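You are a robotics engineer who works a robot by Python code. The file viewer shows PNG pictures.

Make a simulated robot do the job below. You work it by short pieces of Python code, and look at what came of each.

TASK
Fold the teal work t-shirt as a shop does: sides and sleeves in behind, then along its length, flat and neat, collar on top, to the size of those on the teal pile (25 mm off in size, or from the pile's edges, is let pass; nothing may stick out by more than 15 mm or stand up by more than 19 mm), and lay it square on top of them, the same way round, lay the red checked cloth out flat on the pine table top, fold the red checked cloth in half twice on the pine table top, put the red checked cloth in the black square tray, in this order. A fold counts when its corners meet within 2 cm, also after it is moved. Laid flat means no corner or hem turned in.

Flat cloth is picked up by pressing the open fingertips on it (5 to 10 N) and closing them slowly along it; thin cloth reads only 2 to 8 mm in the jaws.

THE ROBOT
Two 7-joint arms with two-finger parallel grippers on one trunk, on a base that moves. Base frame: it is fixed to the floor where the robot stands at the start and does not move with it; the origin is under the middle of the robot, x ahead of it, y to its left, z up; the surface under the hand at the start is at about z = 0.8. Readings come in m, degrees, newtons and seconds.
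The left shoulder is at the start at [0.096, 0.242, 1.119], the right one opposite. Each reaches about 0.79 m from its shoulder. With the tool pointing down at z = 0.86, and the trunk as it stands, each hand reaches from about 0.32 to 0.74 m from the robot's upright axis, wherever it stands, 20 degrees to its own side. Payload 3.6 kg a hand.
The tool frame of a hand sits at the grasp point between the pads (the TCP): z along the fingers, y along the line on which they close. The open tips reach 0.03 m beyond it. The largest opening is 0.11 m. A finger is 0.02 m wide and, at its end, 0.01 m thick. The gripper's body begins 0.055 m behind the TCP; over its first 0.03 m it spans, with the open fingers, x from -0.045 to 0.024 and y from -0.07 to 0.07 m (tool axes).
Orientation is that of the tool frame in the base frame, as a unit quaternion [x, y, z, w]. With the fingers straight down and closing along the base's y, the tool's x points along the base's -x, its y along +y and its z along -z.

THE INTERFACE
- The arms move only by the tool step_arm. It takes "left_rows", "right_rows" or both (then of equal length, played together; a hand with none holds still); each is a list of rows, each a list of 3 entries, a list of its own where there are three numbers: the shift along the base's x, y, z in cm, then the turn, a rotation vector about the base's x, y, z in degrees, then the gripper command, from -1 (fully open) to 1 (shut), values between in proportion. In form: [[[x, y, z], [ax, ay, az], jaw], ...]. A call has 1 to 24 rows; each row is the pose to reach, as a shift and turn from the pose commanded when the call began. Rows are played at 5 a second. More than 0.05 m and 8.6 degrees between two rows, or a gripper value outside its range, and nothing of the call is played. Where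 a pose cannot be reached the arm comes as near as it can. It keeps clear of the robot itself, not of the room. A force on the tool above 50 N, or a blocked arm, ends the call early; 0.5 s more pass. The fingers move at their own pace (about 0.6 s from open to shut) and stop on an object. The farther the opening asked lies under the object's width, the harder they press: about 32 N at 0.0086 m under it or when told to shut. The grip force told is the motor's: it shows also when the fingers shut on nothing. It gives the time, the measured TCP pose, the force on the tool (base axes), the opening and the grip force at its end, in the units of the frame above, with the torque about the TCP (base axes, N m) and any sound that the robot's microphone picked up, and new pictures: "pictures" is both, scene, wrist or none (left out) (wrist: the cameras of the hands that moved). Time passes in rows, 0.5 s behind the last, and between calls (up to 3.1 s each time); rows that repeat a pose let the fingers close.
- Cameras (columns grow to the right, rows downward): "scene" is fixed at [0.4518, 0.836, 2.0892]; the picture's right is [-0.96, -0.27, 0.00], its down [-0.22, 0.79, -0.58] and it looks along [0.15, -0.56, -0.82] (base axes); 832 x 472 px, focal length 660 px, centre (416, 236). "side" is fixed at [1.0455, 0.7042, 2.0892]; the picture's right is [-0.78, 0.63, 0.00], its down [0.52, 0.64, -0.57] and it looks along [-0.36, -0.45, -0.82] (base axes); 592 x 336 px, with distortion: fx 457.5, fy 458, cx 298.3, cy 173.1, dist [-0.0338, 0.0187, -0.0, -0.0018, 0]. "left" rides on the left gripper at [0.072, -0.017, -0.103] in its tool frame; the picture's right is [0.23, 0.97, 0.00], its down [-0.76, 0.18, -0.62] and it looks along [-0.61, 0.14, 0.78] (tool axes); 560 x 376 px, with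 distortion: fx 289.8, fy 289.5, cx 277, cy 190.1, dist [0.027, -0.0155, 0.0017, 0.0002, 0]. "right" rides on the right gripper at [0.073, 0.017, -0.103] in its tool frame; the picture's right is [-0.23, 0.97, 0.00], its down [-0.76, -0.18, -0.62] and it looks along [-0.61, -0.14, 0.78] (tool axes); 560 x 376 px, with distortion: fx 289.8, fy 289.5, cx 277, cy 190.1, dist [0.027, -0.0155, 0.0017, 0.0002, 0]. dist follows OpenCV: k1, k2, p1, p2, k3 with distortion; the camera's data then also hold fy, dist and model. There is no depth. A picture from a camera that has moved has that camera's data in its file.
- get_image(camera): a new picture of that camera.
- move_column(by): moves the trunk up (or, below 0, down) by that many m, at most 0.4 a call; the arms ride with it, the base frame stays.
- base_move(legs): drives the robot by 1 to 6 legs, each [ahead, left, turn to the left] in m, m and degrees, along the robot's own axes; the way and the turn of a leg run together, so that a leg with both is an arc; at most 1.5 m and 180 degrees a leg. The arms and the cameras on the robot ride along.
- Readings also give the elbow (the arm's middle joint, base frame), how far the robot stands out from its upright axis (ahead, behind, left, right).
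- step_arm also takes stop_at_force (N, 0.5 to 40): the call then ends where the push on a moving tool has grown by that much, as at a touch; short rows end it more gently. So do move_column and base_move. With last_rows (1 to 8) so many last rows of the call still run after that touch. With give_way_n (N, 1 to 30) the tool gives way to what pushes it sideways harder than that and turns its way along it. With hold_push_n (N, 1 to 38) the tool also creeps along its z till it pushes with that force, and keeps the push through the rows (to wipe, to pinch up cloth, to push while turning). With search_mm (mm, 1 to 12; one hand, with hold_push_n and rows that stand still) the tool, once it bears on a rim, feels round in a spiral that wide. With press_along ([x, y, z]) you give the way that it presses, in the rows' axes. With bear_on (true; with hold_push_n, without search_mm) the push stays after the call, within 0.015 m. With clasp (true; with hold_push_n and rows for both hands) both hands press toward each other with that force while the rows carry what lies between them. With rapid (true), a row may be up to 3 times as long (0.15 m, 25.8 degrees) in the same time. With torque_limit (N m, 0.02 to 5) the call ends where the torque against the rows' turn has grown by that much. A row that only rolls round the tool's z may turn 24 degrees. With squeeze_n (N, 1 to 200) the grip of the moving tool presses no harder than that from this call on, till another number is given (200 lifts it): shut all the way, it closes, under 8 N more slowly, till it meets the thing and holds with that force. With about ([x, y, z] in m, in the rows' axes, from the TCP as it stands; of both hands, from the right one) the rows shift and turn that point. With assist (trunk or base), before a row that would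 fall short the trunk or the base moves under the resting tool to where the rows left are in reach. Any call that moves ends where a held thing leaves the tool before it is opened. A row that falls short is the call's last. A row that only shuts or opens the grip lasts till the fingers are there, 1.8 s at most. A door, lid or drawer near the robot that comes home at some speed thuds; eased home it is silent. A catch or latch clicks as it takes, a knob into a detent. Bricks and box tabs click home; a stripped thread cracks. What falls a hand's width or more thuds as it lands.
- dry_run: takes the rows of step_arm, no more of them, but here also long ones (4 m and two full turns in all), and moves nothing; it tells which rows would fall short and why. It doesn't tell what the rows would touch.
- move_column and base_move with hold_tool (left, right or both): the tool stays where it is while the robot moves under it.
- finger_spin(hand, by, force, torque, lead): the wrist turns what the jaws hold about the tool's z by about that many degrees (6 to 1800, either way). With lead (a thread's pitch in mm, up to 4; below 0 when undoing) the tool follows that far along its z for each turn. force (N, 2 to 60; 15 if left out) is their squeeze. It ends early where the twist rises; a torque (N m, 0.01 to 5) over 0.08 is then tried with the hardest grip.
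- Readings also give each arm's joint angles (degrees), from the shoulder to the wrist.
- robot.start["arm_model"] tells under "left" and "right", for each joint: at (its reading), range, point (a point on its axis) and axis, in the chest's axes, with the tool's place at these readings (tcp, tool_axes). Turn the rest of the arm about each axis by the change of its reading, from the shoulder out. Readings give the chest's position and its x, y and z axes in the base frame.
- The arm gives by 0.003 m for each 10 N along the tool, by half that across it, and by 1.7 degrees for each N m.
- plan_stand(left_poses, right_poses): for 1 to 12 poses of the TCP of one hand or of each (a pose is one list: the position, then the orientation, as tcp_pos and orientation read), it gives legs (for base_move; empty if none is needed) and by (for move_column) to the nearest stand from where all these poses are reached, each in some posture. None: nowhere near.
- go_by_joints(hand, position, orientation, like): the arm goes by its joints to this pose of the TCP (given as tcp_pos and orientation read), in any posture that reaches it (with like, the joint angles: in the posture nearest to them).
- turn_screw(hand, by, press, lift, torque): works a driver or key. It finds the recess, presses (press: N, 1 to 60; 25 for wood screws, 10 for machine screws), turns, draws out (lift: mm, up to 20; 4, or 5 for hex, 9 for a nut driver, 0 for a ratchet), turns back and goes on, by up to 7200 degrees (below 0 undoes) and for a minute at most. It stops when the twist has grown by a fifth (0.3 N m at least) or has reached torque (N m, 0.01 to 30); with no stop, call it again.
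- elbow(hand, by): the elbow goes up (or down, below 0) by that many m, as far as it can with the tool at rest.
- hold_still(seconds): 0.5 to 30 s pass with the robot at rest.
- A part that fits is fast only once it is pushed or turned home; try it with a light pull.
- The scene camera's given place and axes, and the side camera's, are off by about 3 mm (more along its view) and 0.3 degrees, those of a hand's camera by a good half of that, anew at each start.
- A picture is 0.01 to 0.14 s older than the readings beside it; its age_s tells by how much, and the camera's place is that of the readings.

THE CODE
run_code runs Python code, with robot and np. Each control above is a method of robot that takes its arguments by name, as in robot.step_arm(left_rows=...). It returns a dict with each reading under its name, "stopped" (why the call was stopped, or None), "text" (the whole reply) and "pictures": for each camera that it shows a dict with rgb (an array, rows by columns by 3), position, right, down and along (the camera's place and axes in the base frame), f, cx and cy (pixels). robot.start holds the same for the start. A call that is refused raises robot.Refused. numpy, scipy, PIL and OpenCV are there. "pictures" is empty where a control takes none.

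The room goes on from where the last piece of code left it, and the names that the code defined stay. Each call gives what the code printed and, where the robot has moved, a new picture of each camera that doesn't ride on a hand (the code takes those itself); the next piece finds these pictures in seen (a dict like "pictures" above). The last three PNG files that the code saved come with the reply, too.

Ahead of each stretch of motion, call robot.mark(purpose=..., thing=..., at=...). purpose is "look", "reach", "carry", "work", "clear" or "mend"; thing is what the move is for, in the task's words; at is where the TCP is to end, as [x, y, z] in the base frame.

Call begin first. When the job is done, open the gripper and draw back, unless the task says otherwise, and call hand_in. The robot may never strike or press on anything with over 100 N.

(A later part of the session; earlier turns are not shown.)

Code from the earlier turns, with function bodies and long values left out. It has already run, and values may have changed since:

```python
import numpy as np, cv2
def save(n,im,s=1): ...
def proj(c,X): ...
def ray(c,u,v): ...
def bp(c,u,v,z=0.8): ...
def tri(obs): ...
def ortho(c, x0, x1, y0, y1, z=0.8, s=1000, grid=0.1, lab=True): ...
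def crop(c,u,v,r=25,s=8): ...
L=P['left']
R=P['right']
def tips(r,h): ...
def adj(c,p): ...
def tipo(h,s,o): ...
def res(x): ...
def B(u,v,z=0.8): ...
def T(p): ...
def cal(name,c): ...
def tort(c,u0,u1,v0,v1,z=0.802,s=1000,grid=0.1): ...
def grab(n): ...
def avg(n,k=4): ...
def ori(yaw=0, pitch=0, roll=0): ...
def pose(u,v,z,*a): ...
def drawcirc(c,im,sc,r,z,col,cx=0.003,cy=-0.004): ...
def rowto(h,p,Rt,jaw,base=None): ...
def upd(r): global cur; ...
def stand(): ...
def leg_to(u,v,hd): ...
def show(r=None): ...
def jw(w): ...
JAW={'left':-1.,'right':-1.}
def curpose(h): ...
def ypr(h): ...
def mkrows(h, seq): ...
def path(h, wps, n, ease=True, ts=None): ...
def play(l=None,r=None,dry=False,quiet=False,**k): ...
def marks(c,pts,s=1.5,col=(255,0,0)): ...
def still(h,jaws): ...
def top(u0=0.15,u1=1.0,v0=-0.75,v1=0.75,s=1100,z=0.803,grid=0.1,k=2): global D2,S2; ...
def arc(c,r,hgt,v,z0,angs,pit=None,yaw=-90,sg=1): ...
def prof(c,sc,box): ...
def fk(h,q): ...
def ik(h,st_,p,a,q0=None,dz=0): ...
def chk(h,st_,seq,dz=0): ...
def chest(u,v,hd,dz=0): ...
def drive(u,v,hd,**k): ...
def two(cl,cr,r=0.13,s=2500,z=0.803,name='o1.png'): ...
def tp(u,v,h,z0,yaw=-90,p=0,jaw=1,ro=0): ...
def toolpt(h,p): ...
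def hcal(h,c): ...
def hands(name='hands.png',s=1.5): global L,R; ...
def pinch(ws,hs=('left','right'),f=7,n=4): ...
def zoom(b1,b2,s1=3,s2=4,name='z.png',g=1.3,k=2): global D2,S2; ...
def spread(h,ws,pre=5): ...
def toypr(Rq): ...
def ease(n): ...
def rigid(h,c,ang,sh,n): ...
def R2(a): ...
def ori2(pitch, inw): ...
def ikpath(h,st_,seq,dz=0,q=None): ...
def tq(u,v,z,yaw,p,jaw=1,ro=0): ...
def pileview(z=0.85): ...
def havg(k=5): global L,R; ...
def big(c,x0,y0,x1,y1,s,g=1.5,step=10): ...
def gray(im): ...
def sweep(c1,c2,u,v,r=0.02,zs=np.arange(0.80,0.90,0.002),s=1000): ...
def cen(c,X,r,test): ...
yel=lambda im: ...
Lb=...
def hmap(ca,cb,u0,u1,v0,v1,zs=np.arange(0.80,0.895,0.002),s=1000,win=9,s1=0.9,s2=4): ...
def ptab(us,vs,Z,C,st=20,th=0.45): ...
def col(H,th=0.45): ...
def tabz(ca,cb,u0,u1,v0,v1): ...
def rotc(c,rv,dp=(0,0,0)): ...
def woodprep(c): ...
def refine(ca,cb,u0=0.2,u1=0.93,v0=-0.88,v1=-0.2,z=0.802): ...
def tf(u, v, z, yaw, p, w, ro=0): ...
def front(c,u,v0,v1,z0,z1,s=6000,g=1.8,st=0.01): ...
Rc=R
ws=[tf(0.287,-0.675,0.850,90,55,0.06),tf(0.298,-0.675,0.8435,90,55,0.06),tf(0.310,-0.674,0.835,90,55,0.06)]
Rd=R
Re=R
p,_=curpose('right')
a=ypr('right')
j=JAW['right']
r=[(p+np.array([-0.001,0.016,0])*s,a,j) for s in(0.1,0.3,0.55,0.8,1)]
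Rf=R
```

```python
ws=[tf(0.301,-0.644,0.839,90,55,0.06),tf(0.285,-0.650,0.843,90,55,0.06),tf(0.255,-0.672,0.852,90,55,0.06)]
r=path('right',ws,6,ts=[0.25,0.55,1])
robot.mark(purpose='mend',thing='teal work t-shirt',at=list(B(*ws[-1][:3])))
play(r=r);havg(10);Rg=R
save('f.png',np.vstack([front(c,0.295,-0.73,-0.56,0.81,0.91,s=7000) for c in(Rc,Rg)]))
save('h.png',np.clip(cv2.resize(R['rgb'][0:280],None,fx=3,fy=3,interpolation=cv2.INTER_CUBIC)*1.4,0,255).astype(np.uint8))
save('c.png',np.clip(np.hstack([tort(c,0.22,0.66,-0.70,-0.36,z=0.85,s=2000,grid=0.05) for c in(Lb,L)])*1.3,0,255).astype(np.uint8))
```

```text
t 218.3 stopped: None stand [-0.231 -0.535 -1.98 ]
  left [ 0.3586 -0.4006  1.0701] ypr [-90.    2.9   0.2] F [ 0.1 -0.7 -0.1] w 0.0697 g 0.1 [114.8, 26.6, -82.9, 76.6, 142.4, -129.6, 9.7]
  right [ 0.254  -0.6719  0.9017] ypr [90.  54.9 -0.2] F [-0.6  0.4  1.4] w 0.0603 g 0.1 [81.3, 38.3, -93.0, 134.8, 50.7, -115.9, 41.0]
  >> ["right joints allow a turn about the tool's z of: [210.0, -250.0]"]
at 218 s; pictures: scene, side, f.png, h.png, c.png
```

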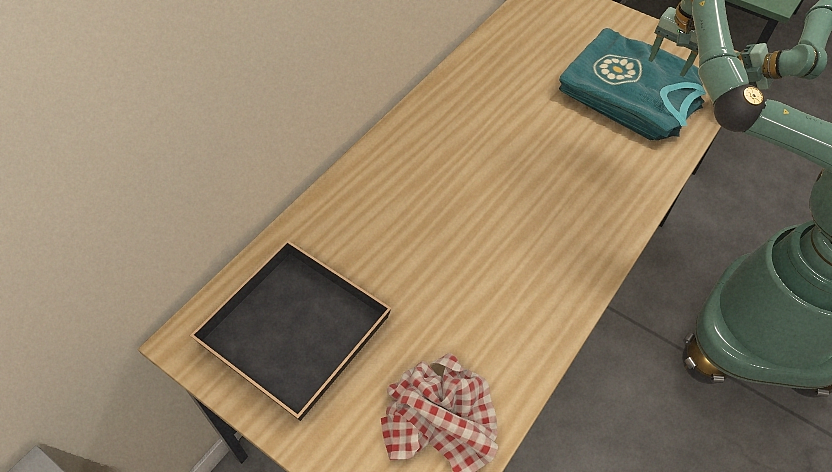

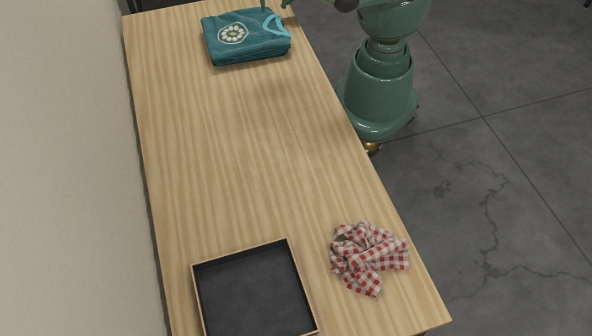

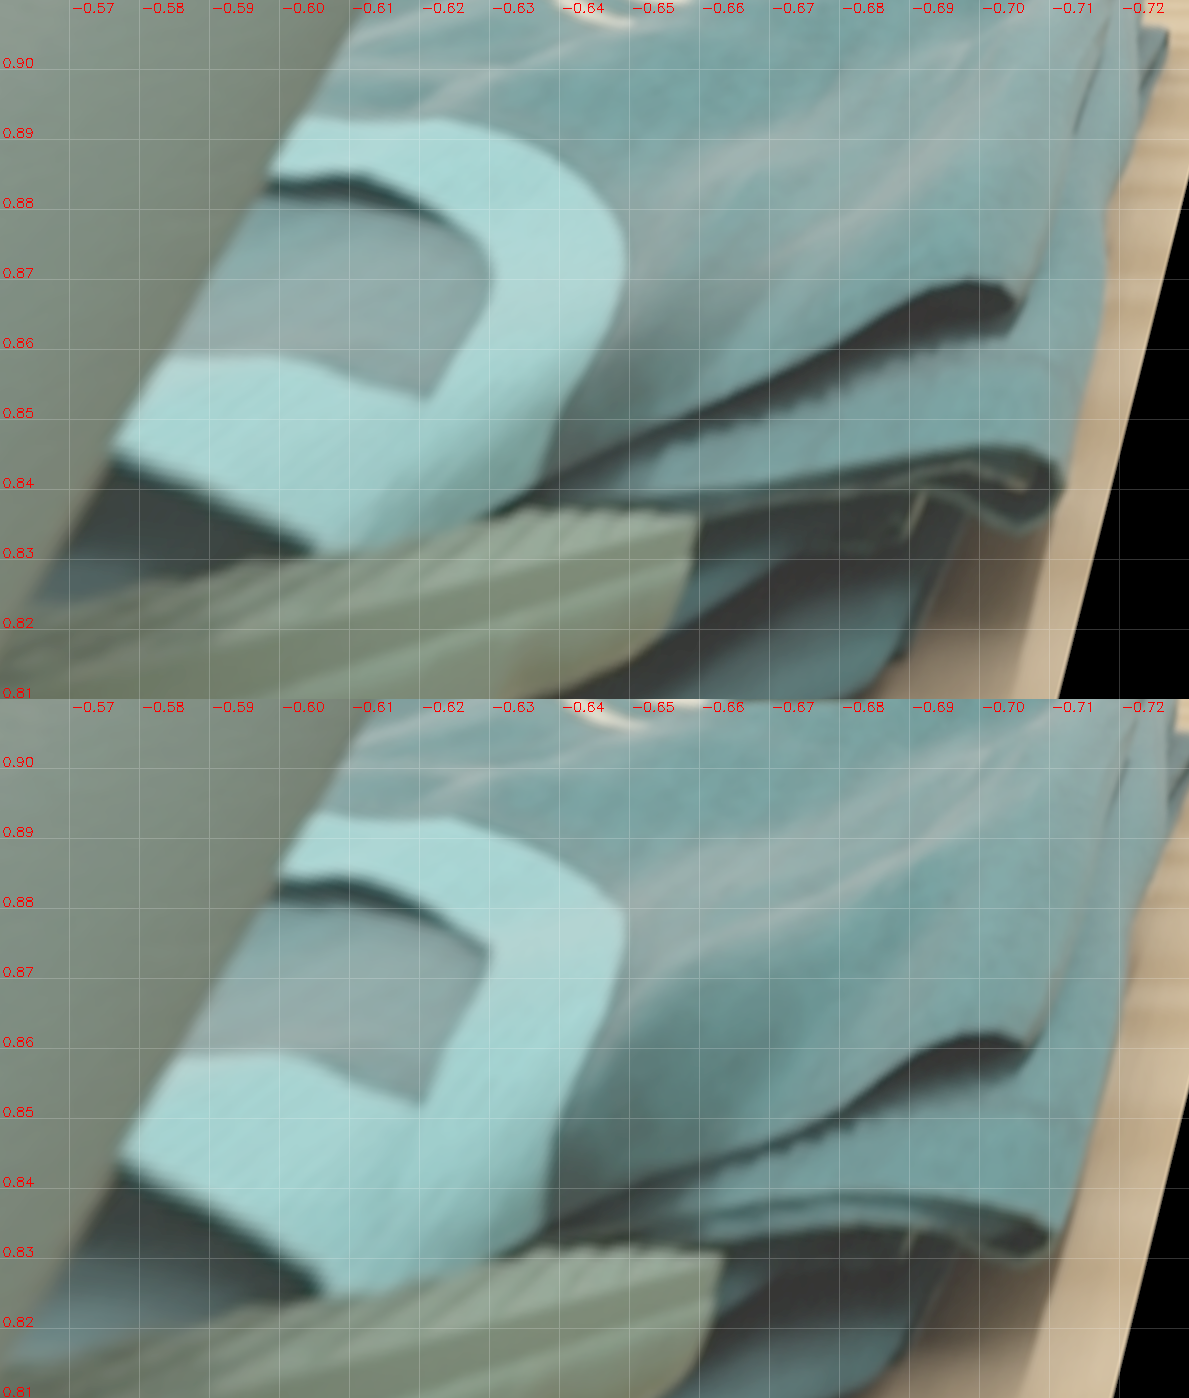

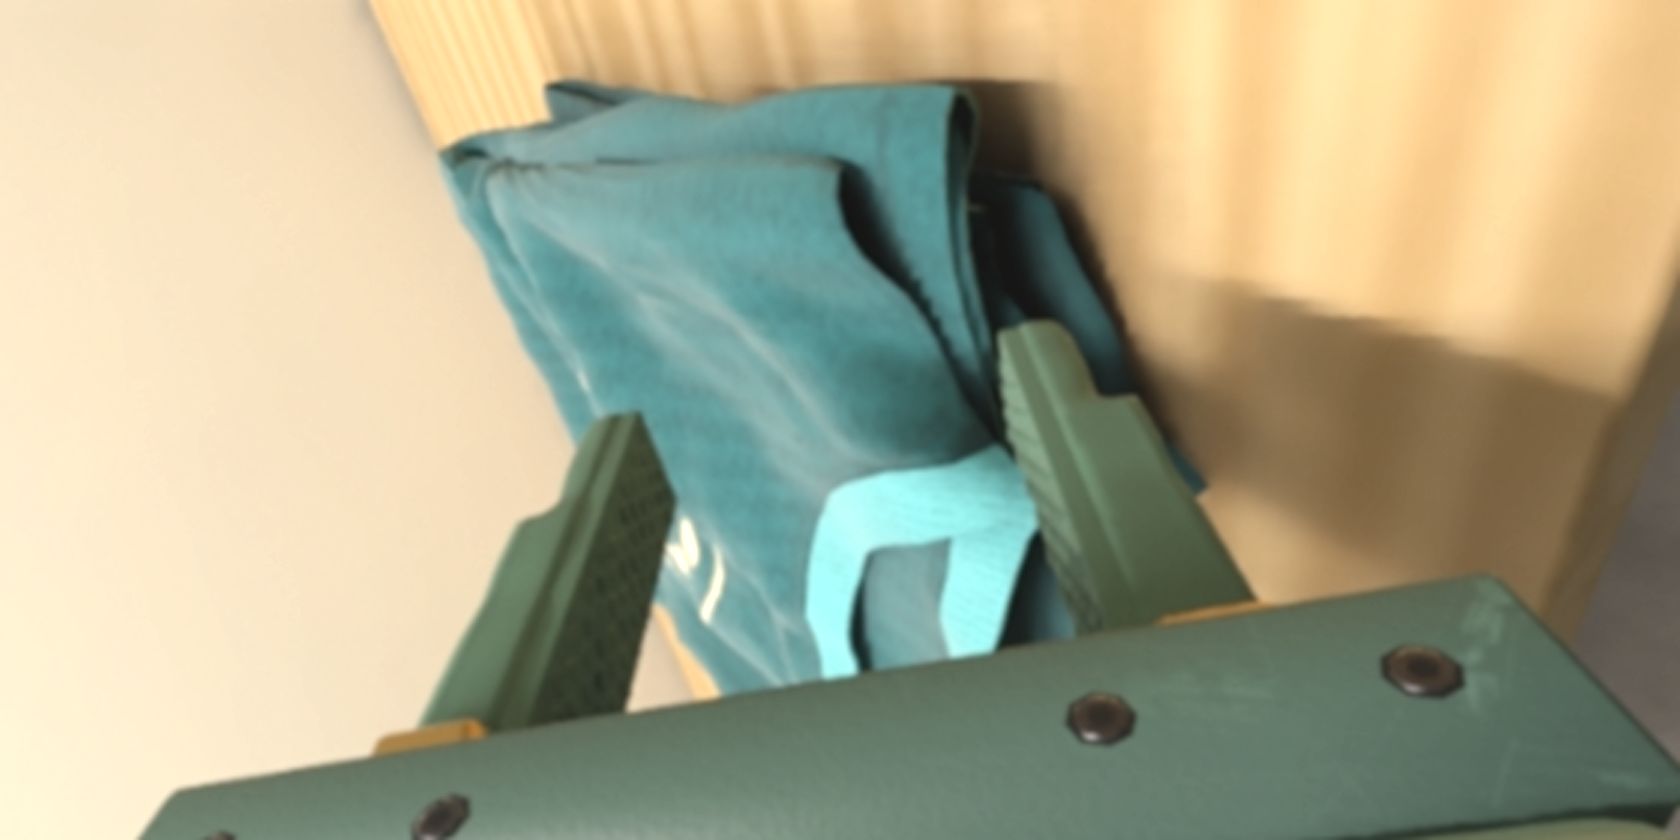

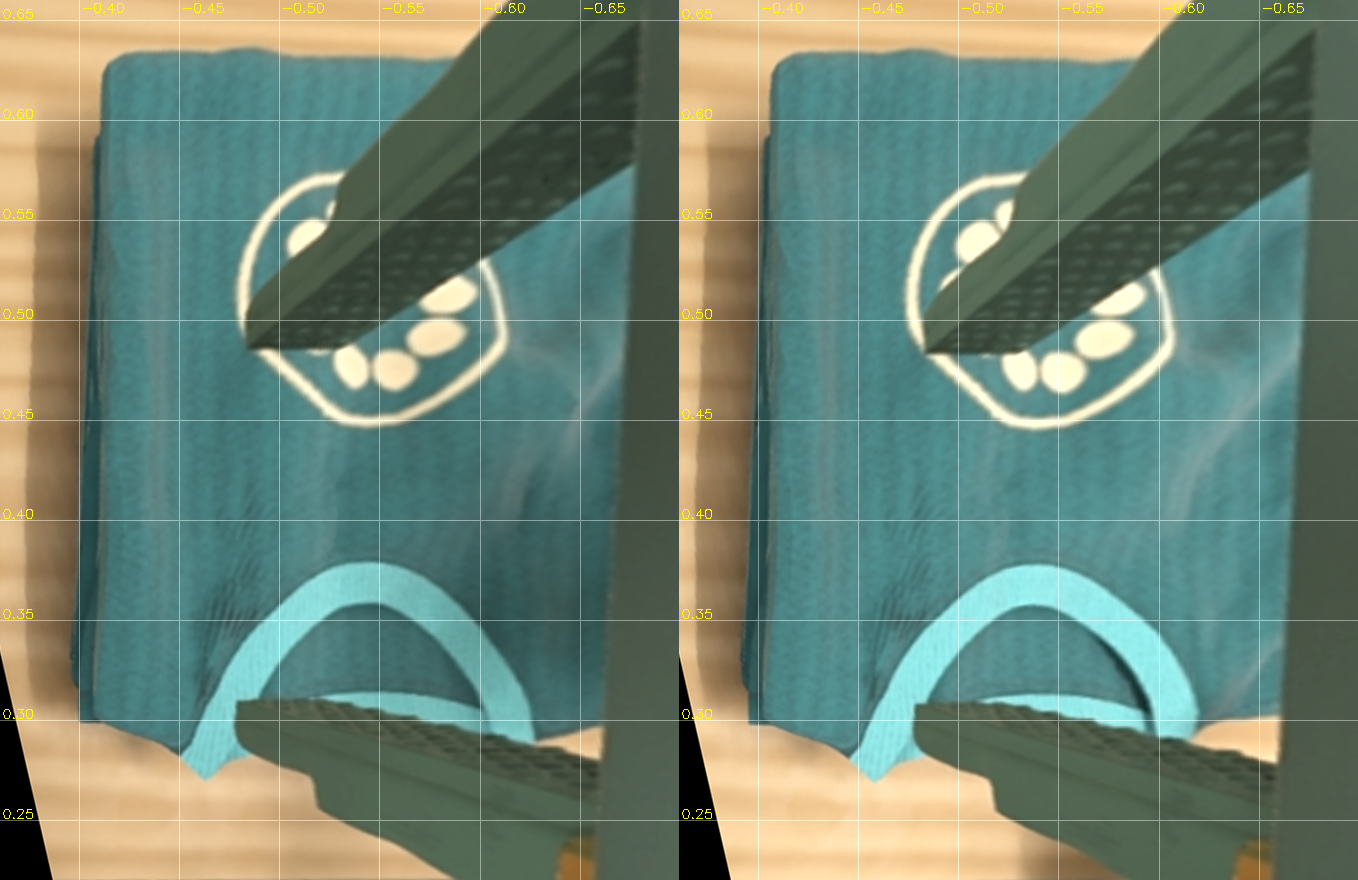

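```python
w1=tq(0.372,-0.56,0.95,-90,0,jw(0.08),-14);w2=tq(0.372,-0.622,0.875,-90,0,jw(0.08),-20);w3=tq(0.372,-0.622,0.846,-90,0,jw(0.08),-20)
l=path('left',[w1,w2,w3],11,ts=[0.45,0.8,1])
q=play(l=l,dry=True)
if 'every row' in q['text']:
    robot.mark(purpose='mend',thing='teal work t-shirt',at=list(B(*w3[:3])))
    play(l=l);play(l=still('left',[JAW['left']]*7),hold_push_n=4,press_along=[0,0,-1]);havg(6);Rh=R
    save('h.png',np.clip(cv2.resize(R['rgb'][0:280],None,fx=3,fy=3,interpolation=cv2.INTER_CUBIC)*1.4,0,255).astype(np.uint8))
    save('g.png',np.clip(cv2.resize(L['rgb'][0:280],None,fx=3,fy=3,interpolation=cv2.INTER_CUBIC)*1.4,0,255).astype(np.uint8))
```

```text
every row is in reach
t 221.0 stopped: None stand [-0.231 -0.535 -1.98 ]
  left [ 0.372  -0.6115  0.8742] ypr [-90.2  -0.1 -20.1] F [ 0.1 -0.3  0.8] w 0.0787 g 0.0 [87.8, 0.7, -74.3, 54.2, 109.2, -92.9, -10.6]
  right [ 0.2538 -0.6719  0.9014] ypr [90.  54.9 -0.2] F [-1.1  0.   1.4] w 0.0603 g 0.1 [81.3, 38.2, -93.0, 134.8, 50.7, -116.0, 41.1]
  >> ["left joints allow a turn about the tool's z of: [160.0, -190.0]"]
t 222.6 stopped: None stand [-0.231 -0.535 -1.98 ]
  left [ 0.3723 -0.6119  0.8698] ypr [-90.2  -0.1 -20.1] F [-0.2 -0.3  2.3] w 0.0787 g 0.1 [87.3, 0.5, -74.3, 53.8, 108.8, -92.4, -11.2]
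  right [ 0.2537 -0.6718  0.9014] ypr [90.  54.9 -0.2] F [-0.6  0.1  1.3] w 0.0603 g 0.0 [81.3, 38.2, -93.0, 134.8, 50.7, -116.0, 41.1]
  >> ["left joints allow a turn about the tool's z of: [160.0, -190.0]"]
at 223 s; pictures: scene, side, h.png, g.png
```

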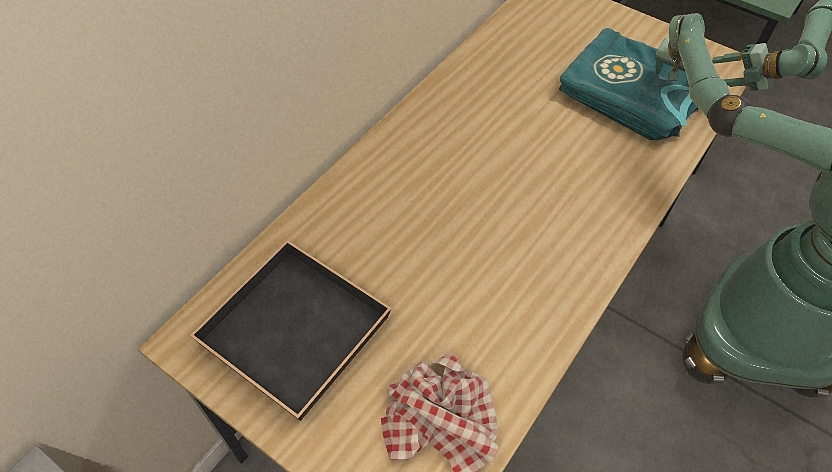

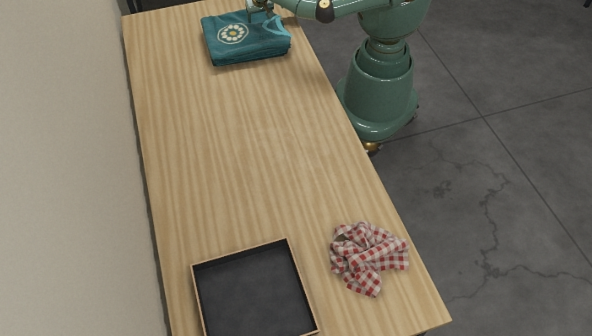

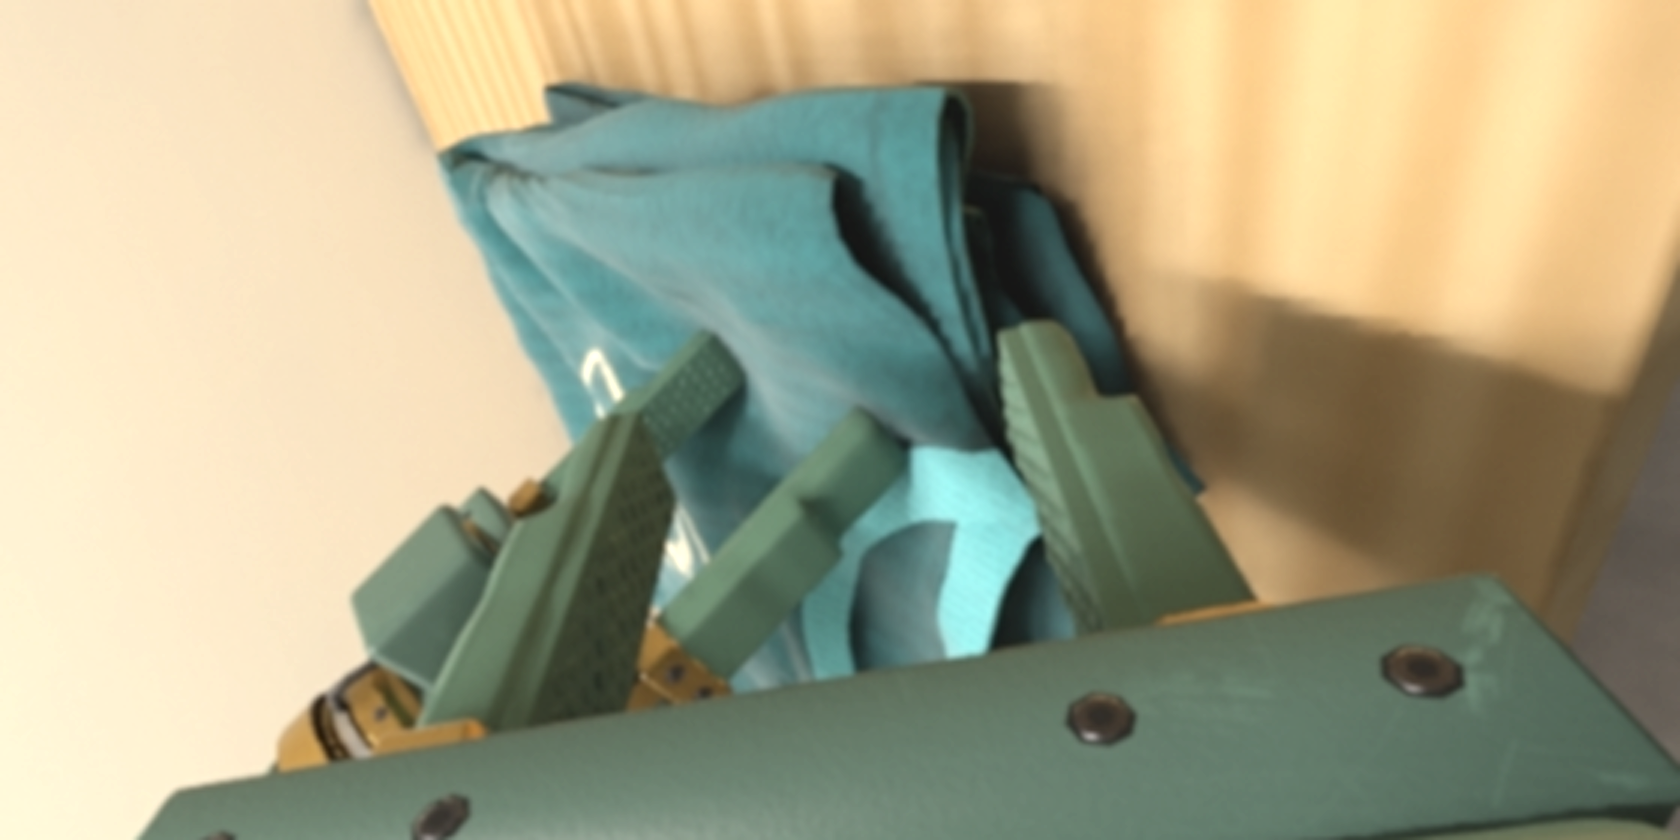

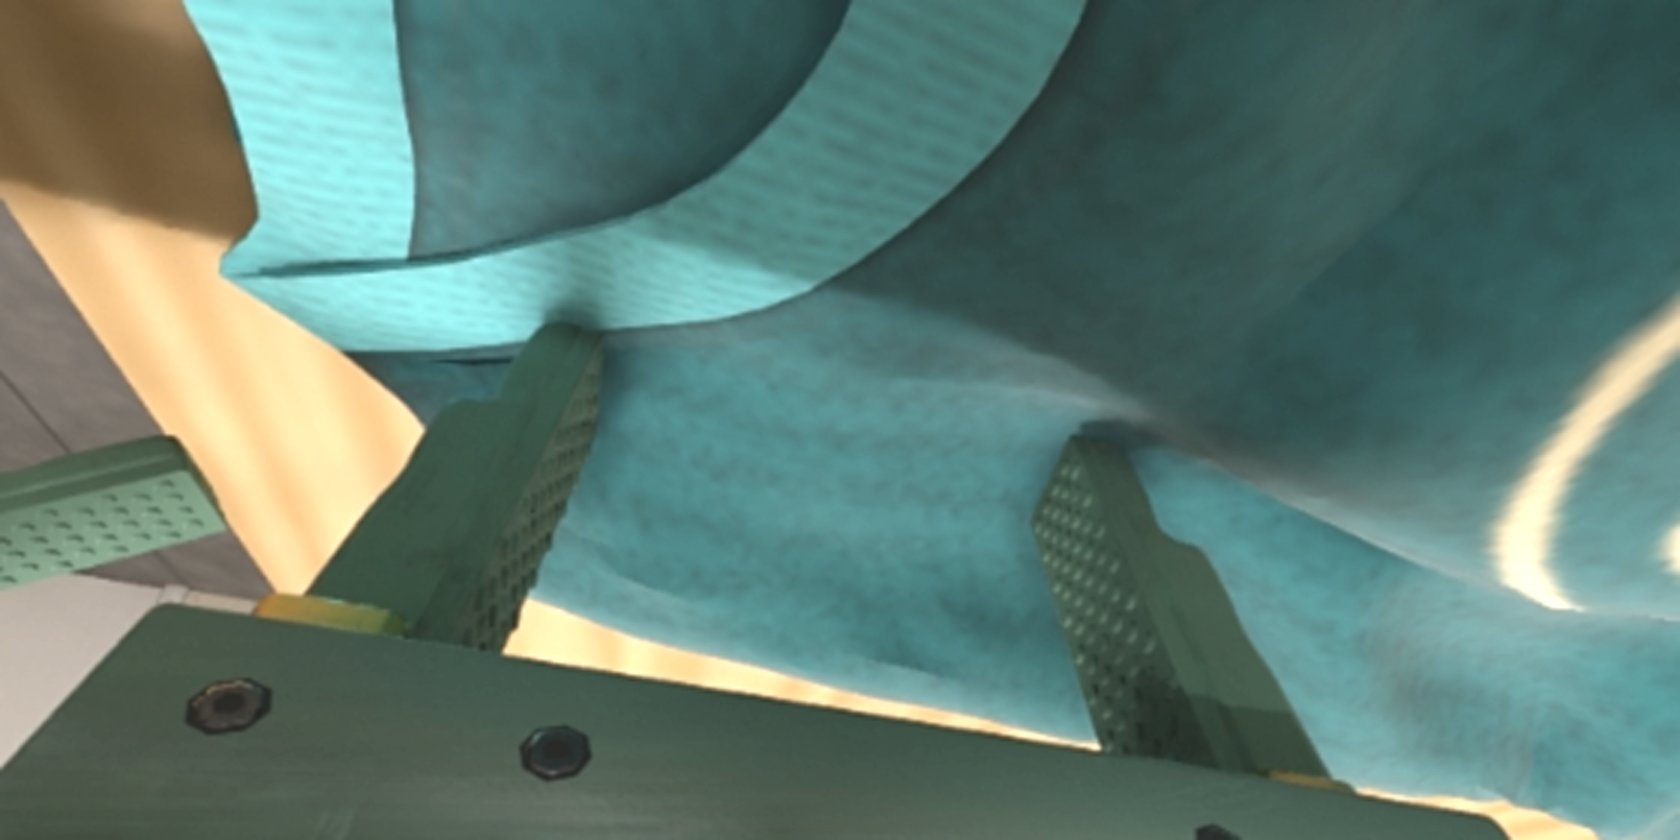

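```python
p,_=curpose('left');a=ypr('left');j=JAW['left']
l=[(p,a,j)]*5+[(p+np.array([0,0.012,0])*s,a,j) for s in(0.15,0.4,0.7,0.9,1)]
robot.mark(purpose='mend',thing='teal work t-shirt',at=list(B(*l[-1][0])))
play(l=l,hold_push_n=5,press_along=[0,0,-1]);havg(6);Ri=R
save('f.png',np.vstack([front(c,0.295,-0.73,-0.56,0.81,0.91,s=7000) for c in(Rg,Rh,Ri)]))
save('h.png',np.clip(cv2.resize(R['rgb'][0:280],None,fx=3,fy=3,interpolation=cv2.INTER_CUBIC)*1.4,0,255).astype(np.uint8))
save('g.png',np.clip(cv2.resize(L['rgb'][0:280],None,fx=3,fy=3,interpolation=cv2.INTER_CUBIC)*1.4,0,255).astype(np.uint8))
```

```text
t 224.9 stopped: None stand [-0.231 -0.535 -1.98 ]
  left [ 0.3716 -0.6007  0.8638] ypr [-90.2  -0.1 -20.1] F [ 0.1 -1.5  2. ] w 0.0787 g 0.1 [86.4, 2.7, -74.2, 56.2, 108.5, -92.2, -11.3]
  right [ 0.2537 -0.672   0.9015] ypr [89.8 55.  -0.4] F [-0.8  0.2  1.4] w 0.0603 g 0.0 [81.3, 38.2, -93.0, 134.8, 50.7, -116.0, 41.1]
  >> ["left joints allow a turn about the tool's z of: [160.0, -190.0]"]
at 232 s; pictures: scene, side, h.png, g.png
```

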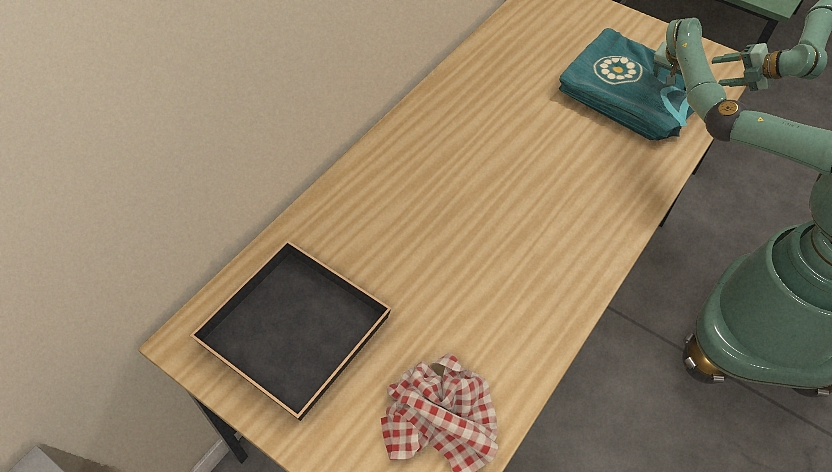

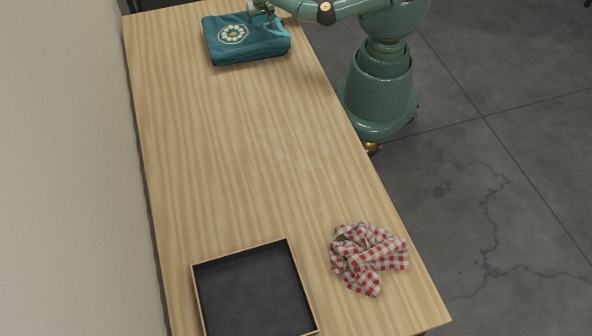

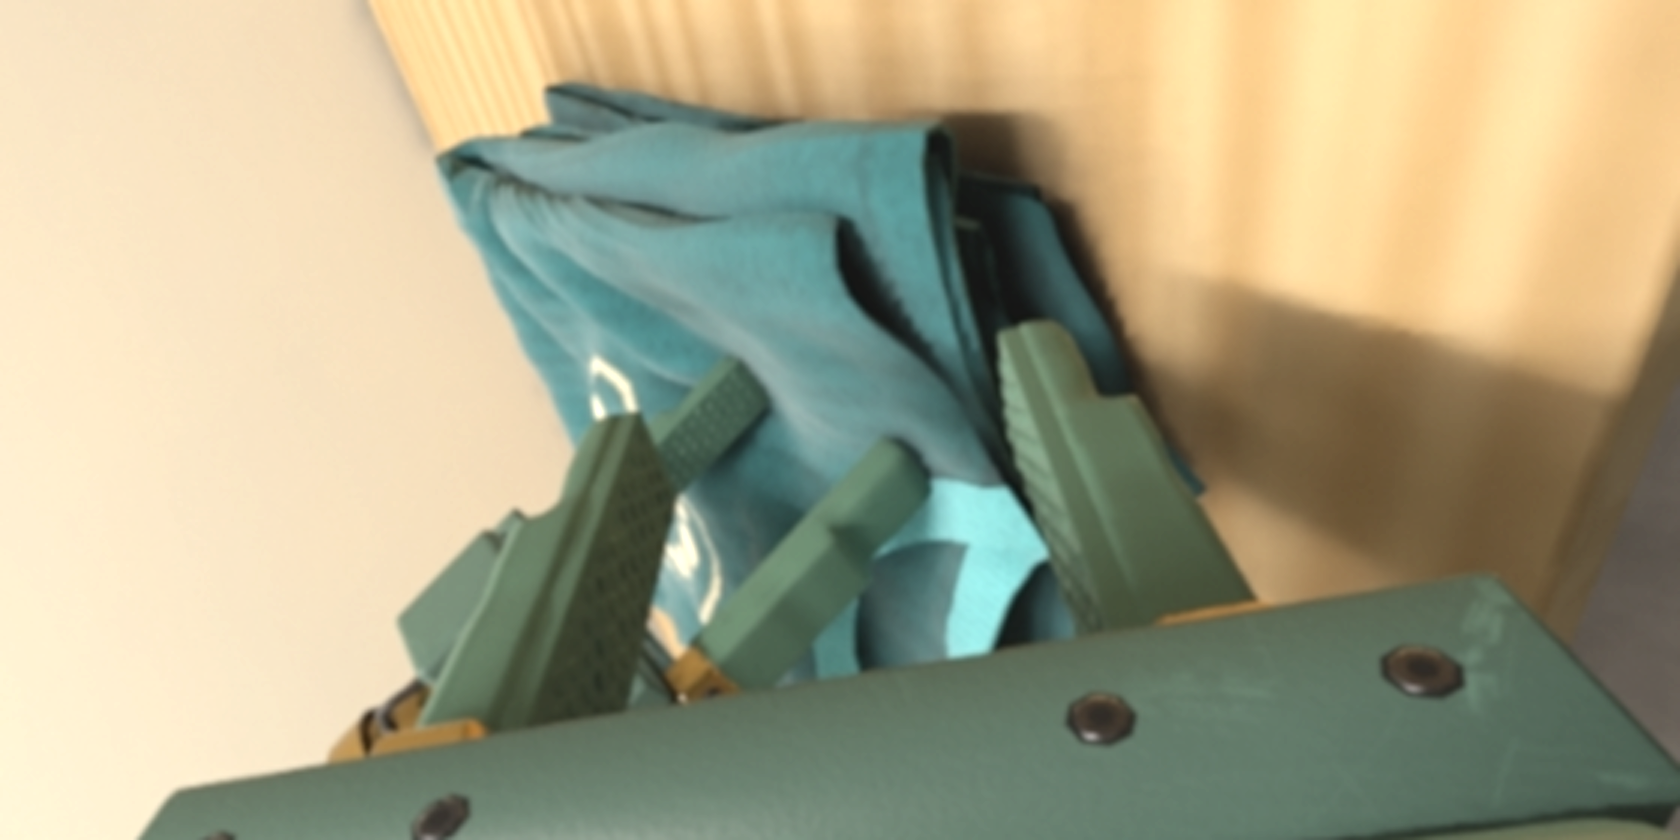

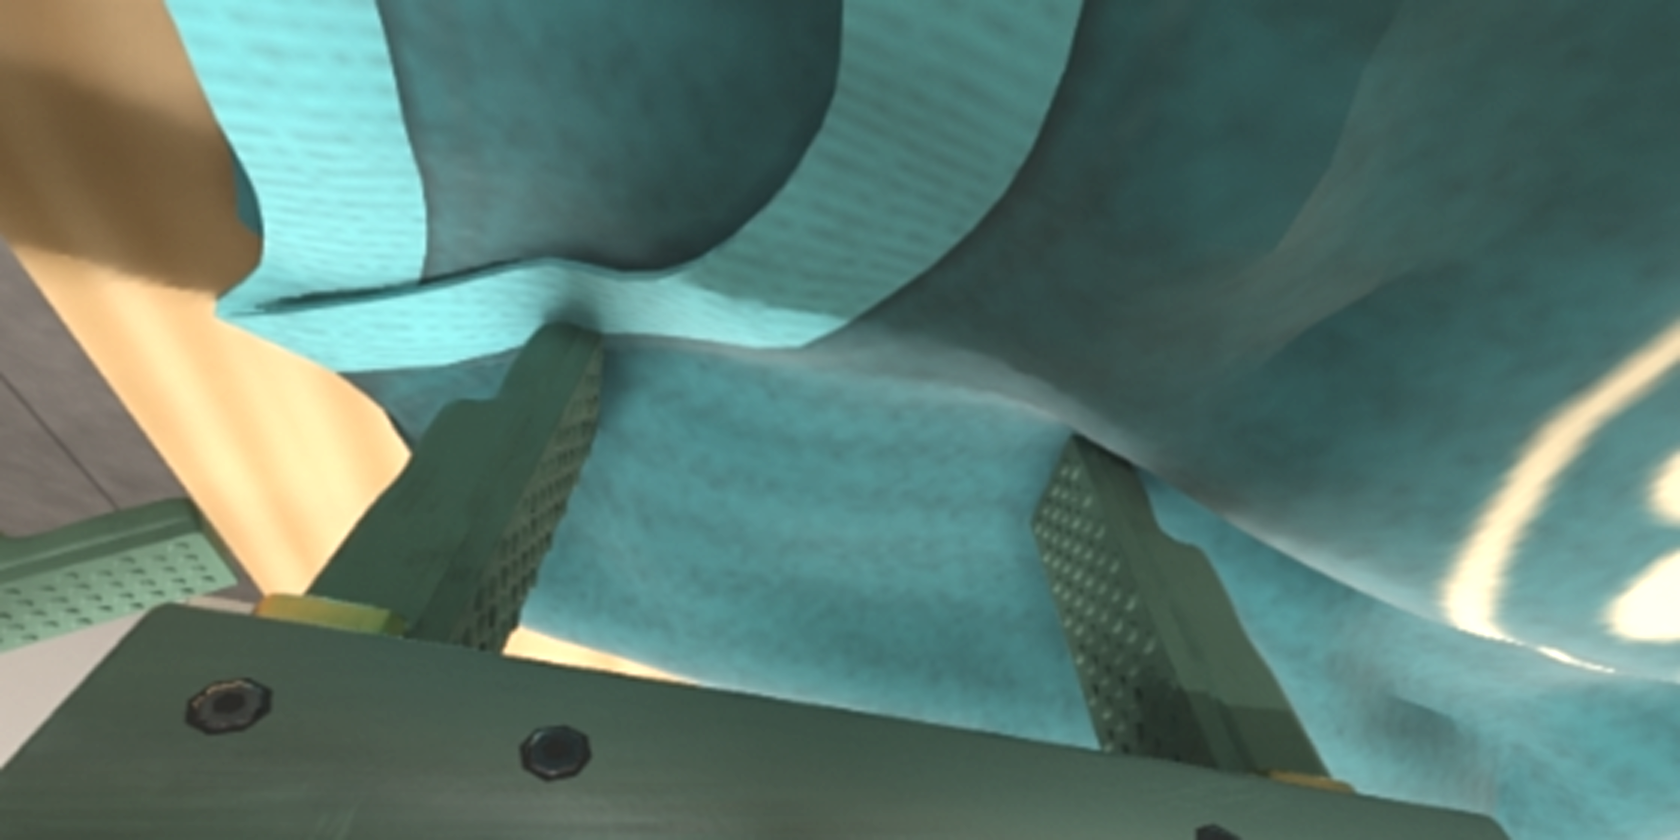

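```python
save('f.png',np.vstack([front(c,0.295,-0.73,-0.56,0.805,0.89,s=6000) for c in(Rg,Ri)]))
save('c.png',np.clip(np.hstack([tort(c,0.25,0.62,-0.74,-0.62,z=0.84,s=2600,grid=0.02) for c in(Rg,Ri)])*1.5,0,255).astype(np.uint8))
zoom((540,10,740,160),(180,0,320,80),4,6)
```

```text
at 237 s; pictures: f.png, c.png, z.png
```

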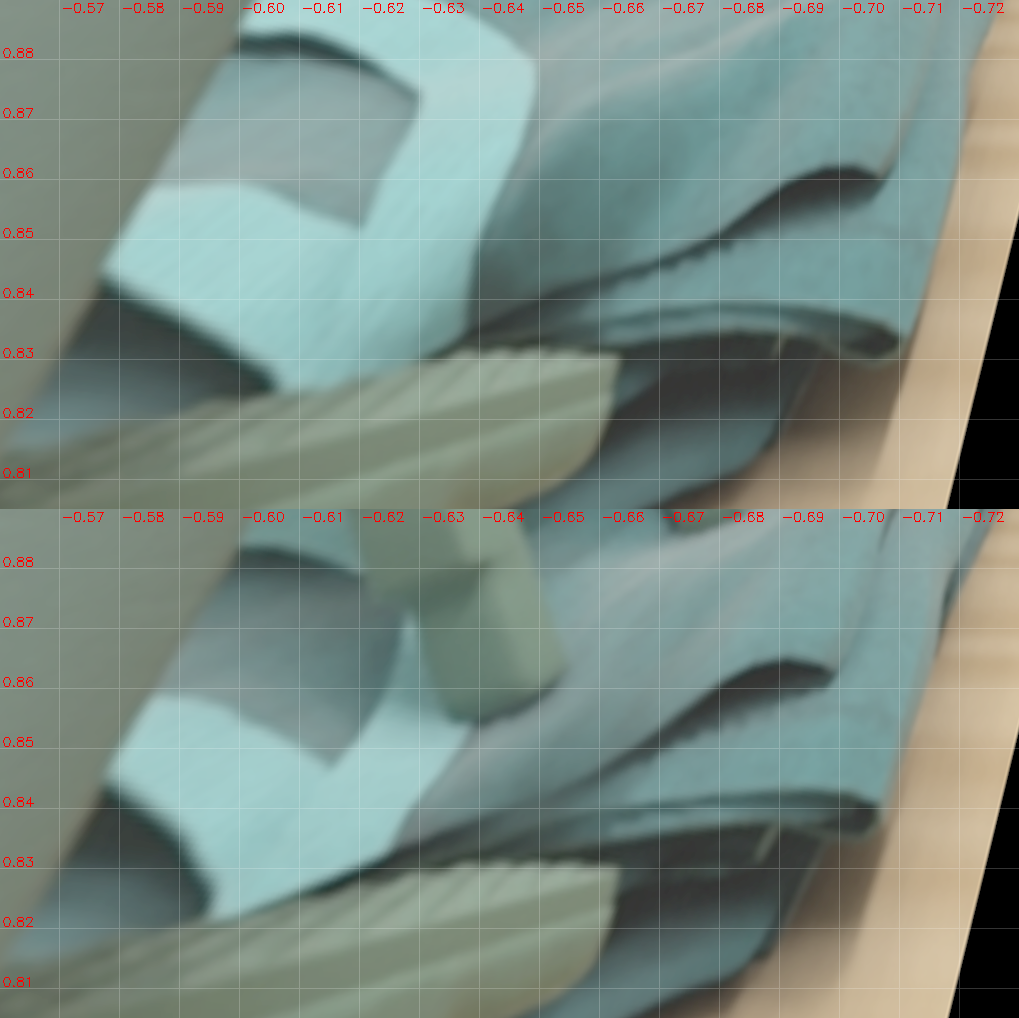

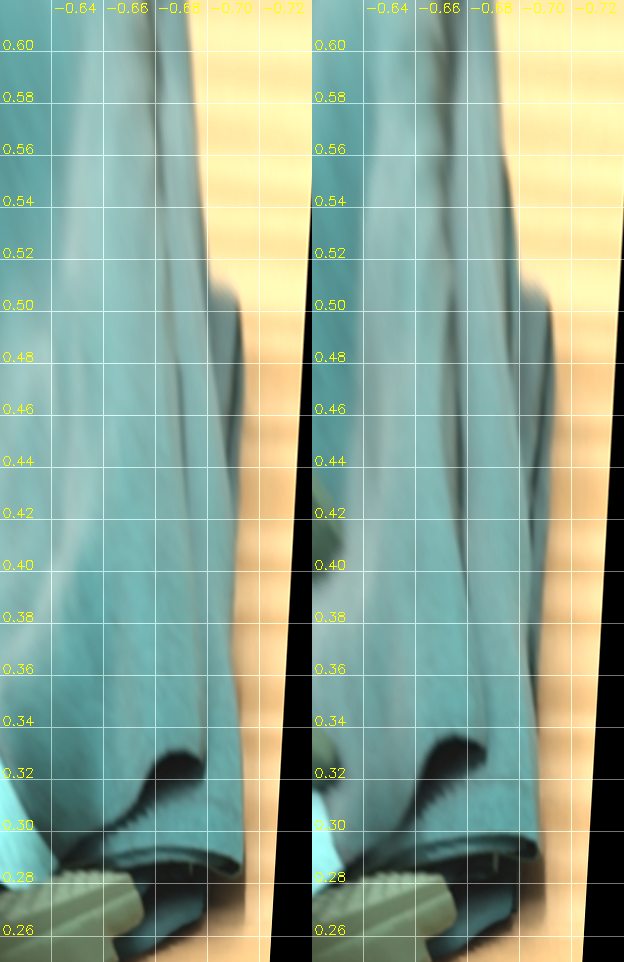

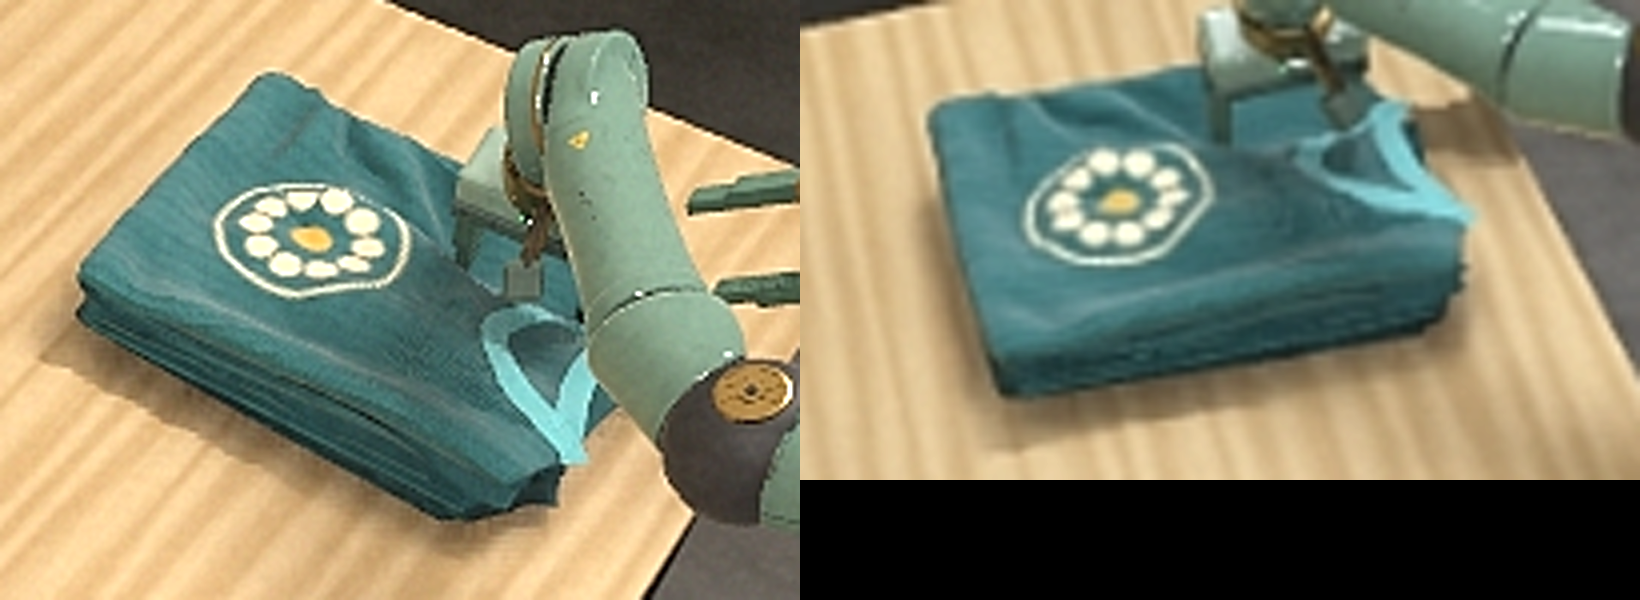

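```python
p,_=curpose('left');a=ypr('left');j=JAW['left']
l=[(p+np.array([0,0.012,0])*s,a,j) for s in(0.15,0.4,0.7,0.9,1)]
robot.mark(purpose='mend',thing='teal work t-shirt',at=list(B(*l[-1][0])))
play(l=l,hold_push_n=4,press_along=[0,0,-1])
Rj=hcal('right',robot.get_image(camera='right')['pictures']['right'])
save('f.png',np.vstack([front(c,0.295,-0.73,-0.56,0.805,0.89,s=6000) for c in(Ri,Rj)]))
save('c.png',np.clip(np.hstack([tort(c,0.25,0.62,-0.74,-0.62,z=0.84,s=2600,grid=0.02) for c in(Rg,Ri,Rj)])*1.5,0,255).astype(np.uint8))
save('h.png',np.clip(cv2.resize(Rj['rgb'][0:280],None,fx=3,fy=3,interpolation=cv2.INTER_CUBIC)*1.4,0,255).astype(np.uint8))
```

```text
t 239.0 stopped: None stand [-0.231 -0.535 -1.98 ]
  left [ 0.372  -0.5884  0.8613] ypr [-90.3  -0.2 -20.2] F [-0.1 -2.4  2. ] w 0.0787 g 0.1 [85.8, 4.9, -74.0, 58.4, 108.6, -92.4, -11.4]
  right [ 0.2537 -0.672   0.9014] ypr [89.8 55.  -0.4] F [-1.   0.3  1.2] w 0.0603 g 0.1 [81.3, 38.2, -93.0, 134.8, 50.7, -116.0, 41.1]
  >> ["left joints allow a turn about the tool's z of: [160.0, -190.0]"]
at 240 s; pictures: scene, side, f.png, c.png, h.png
```

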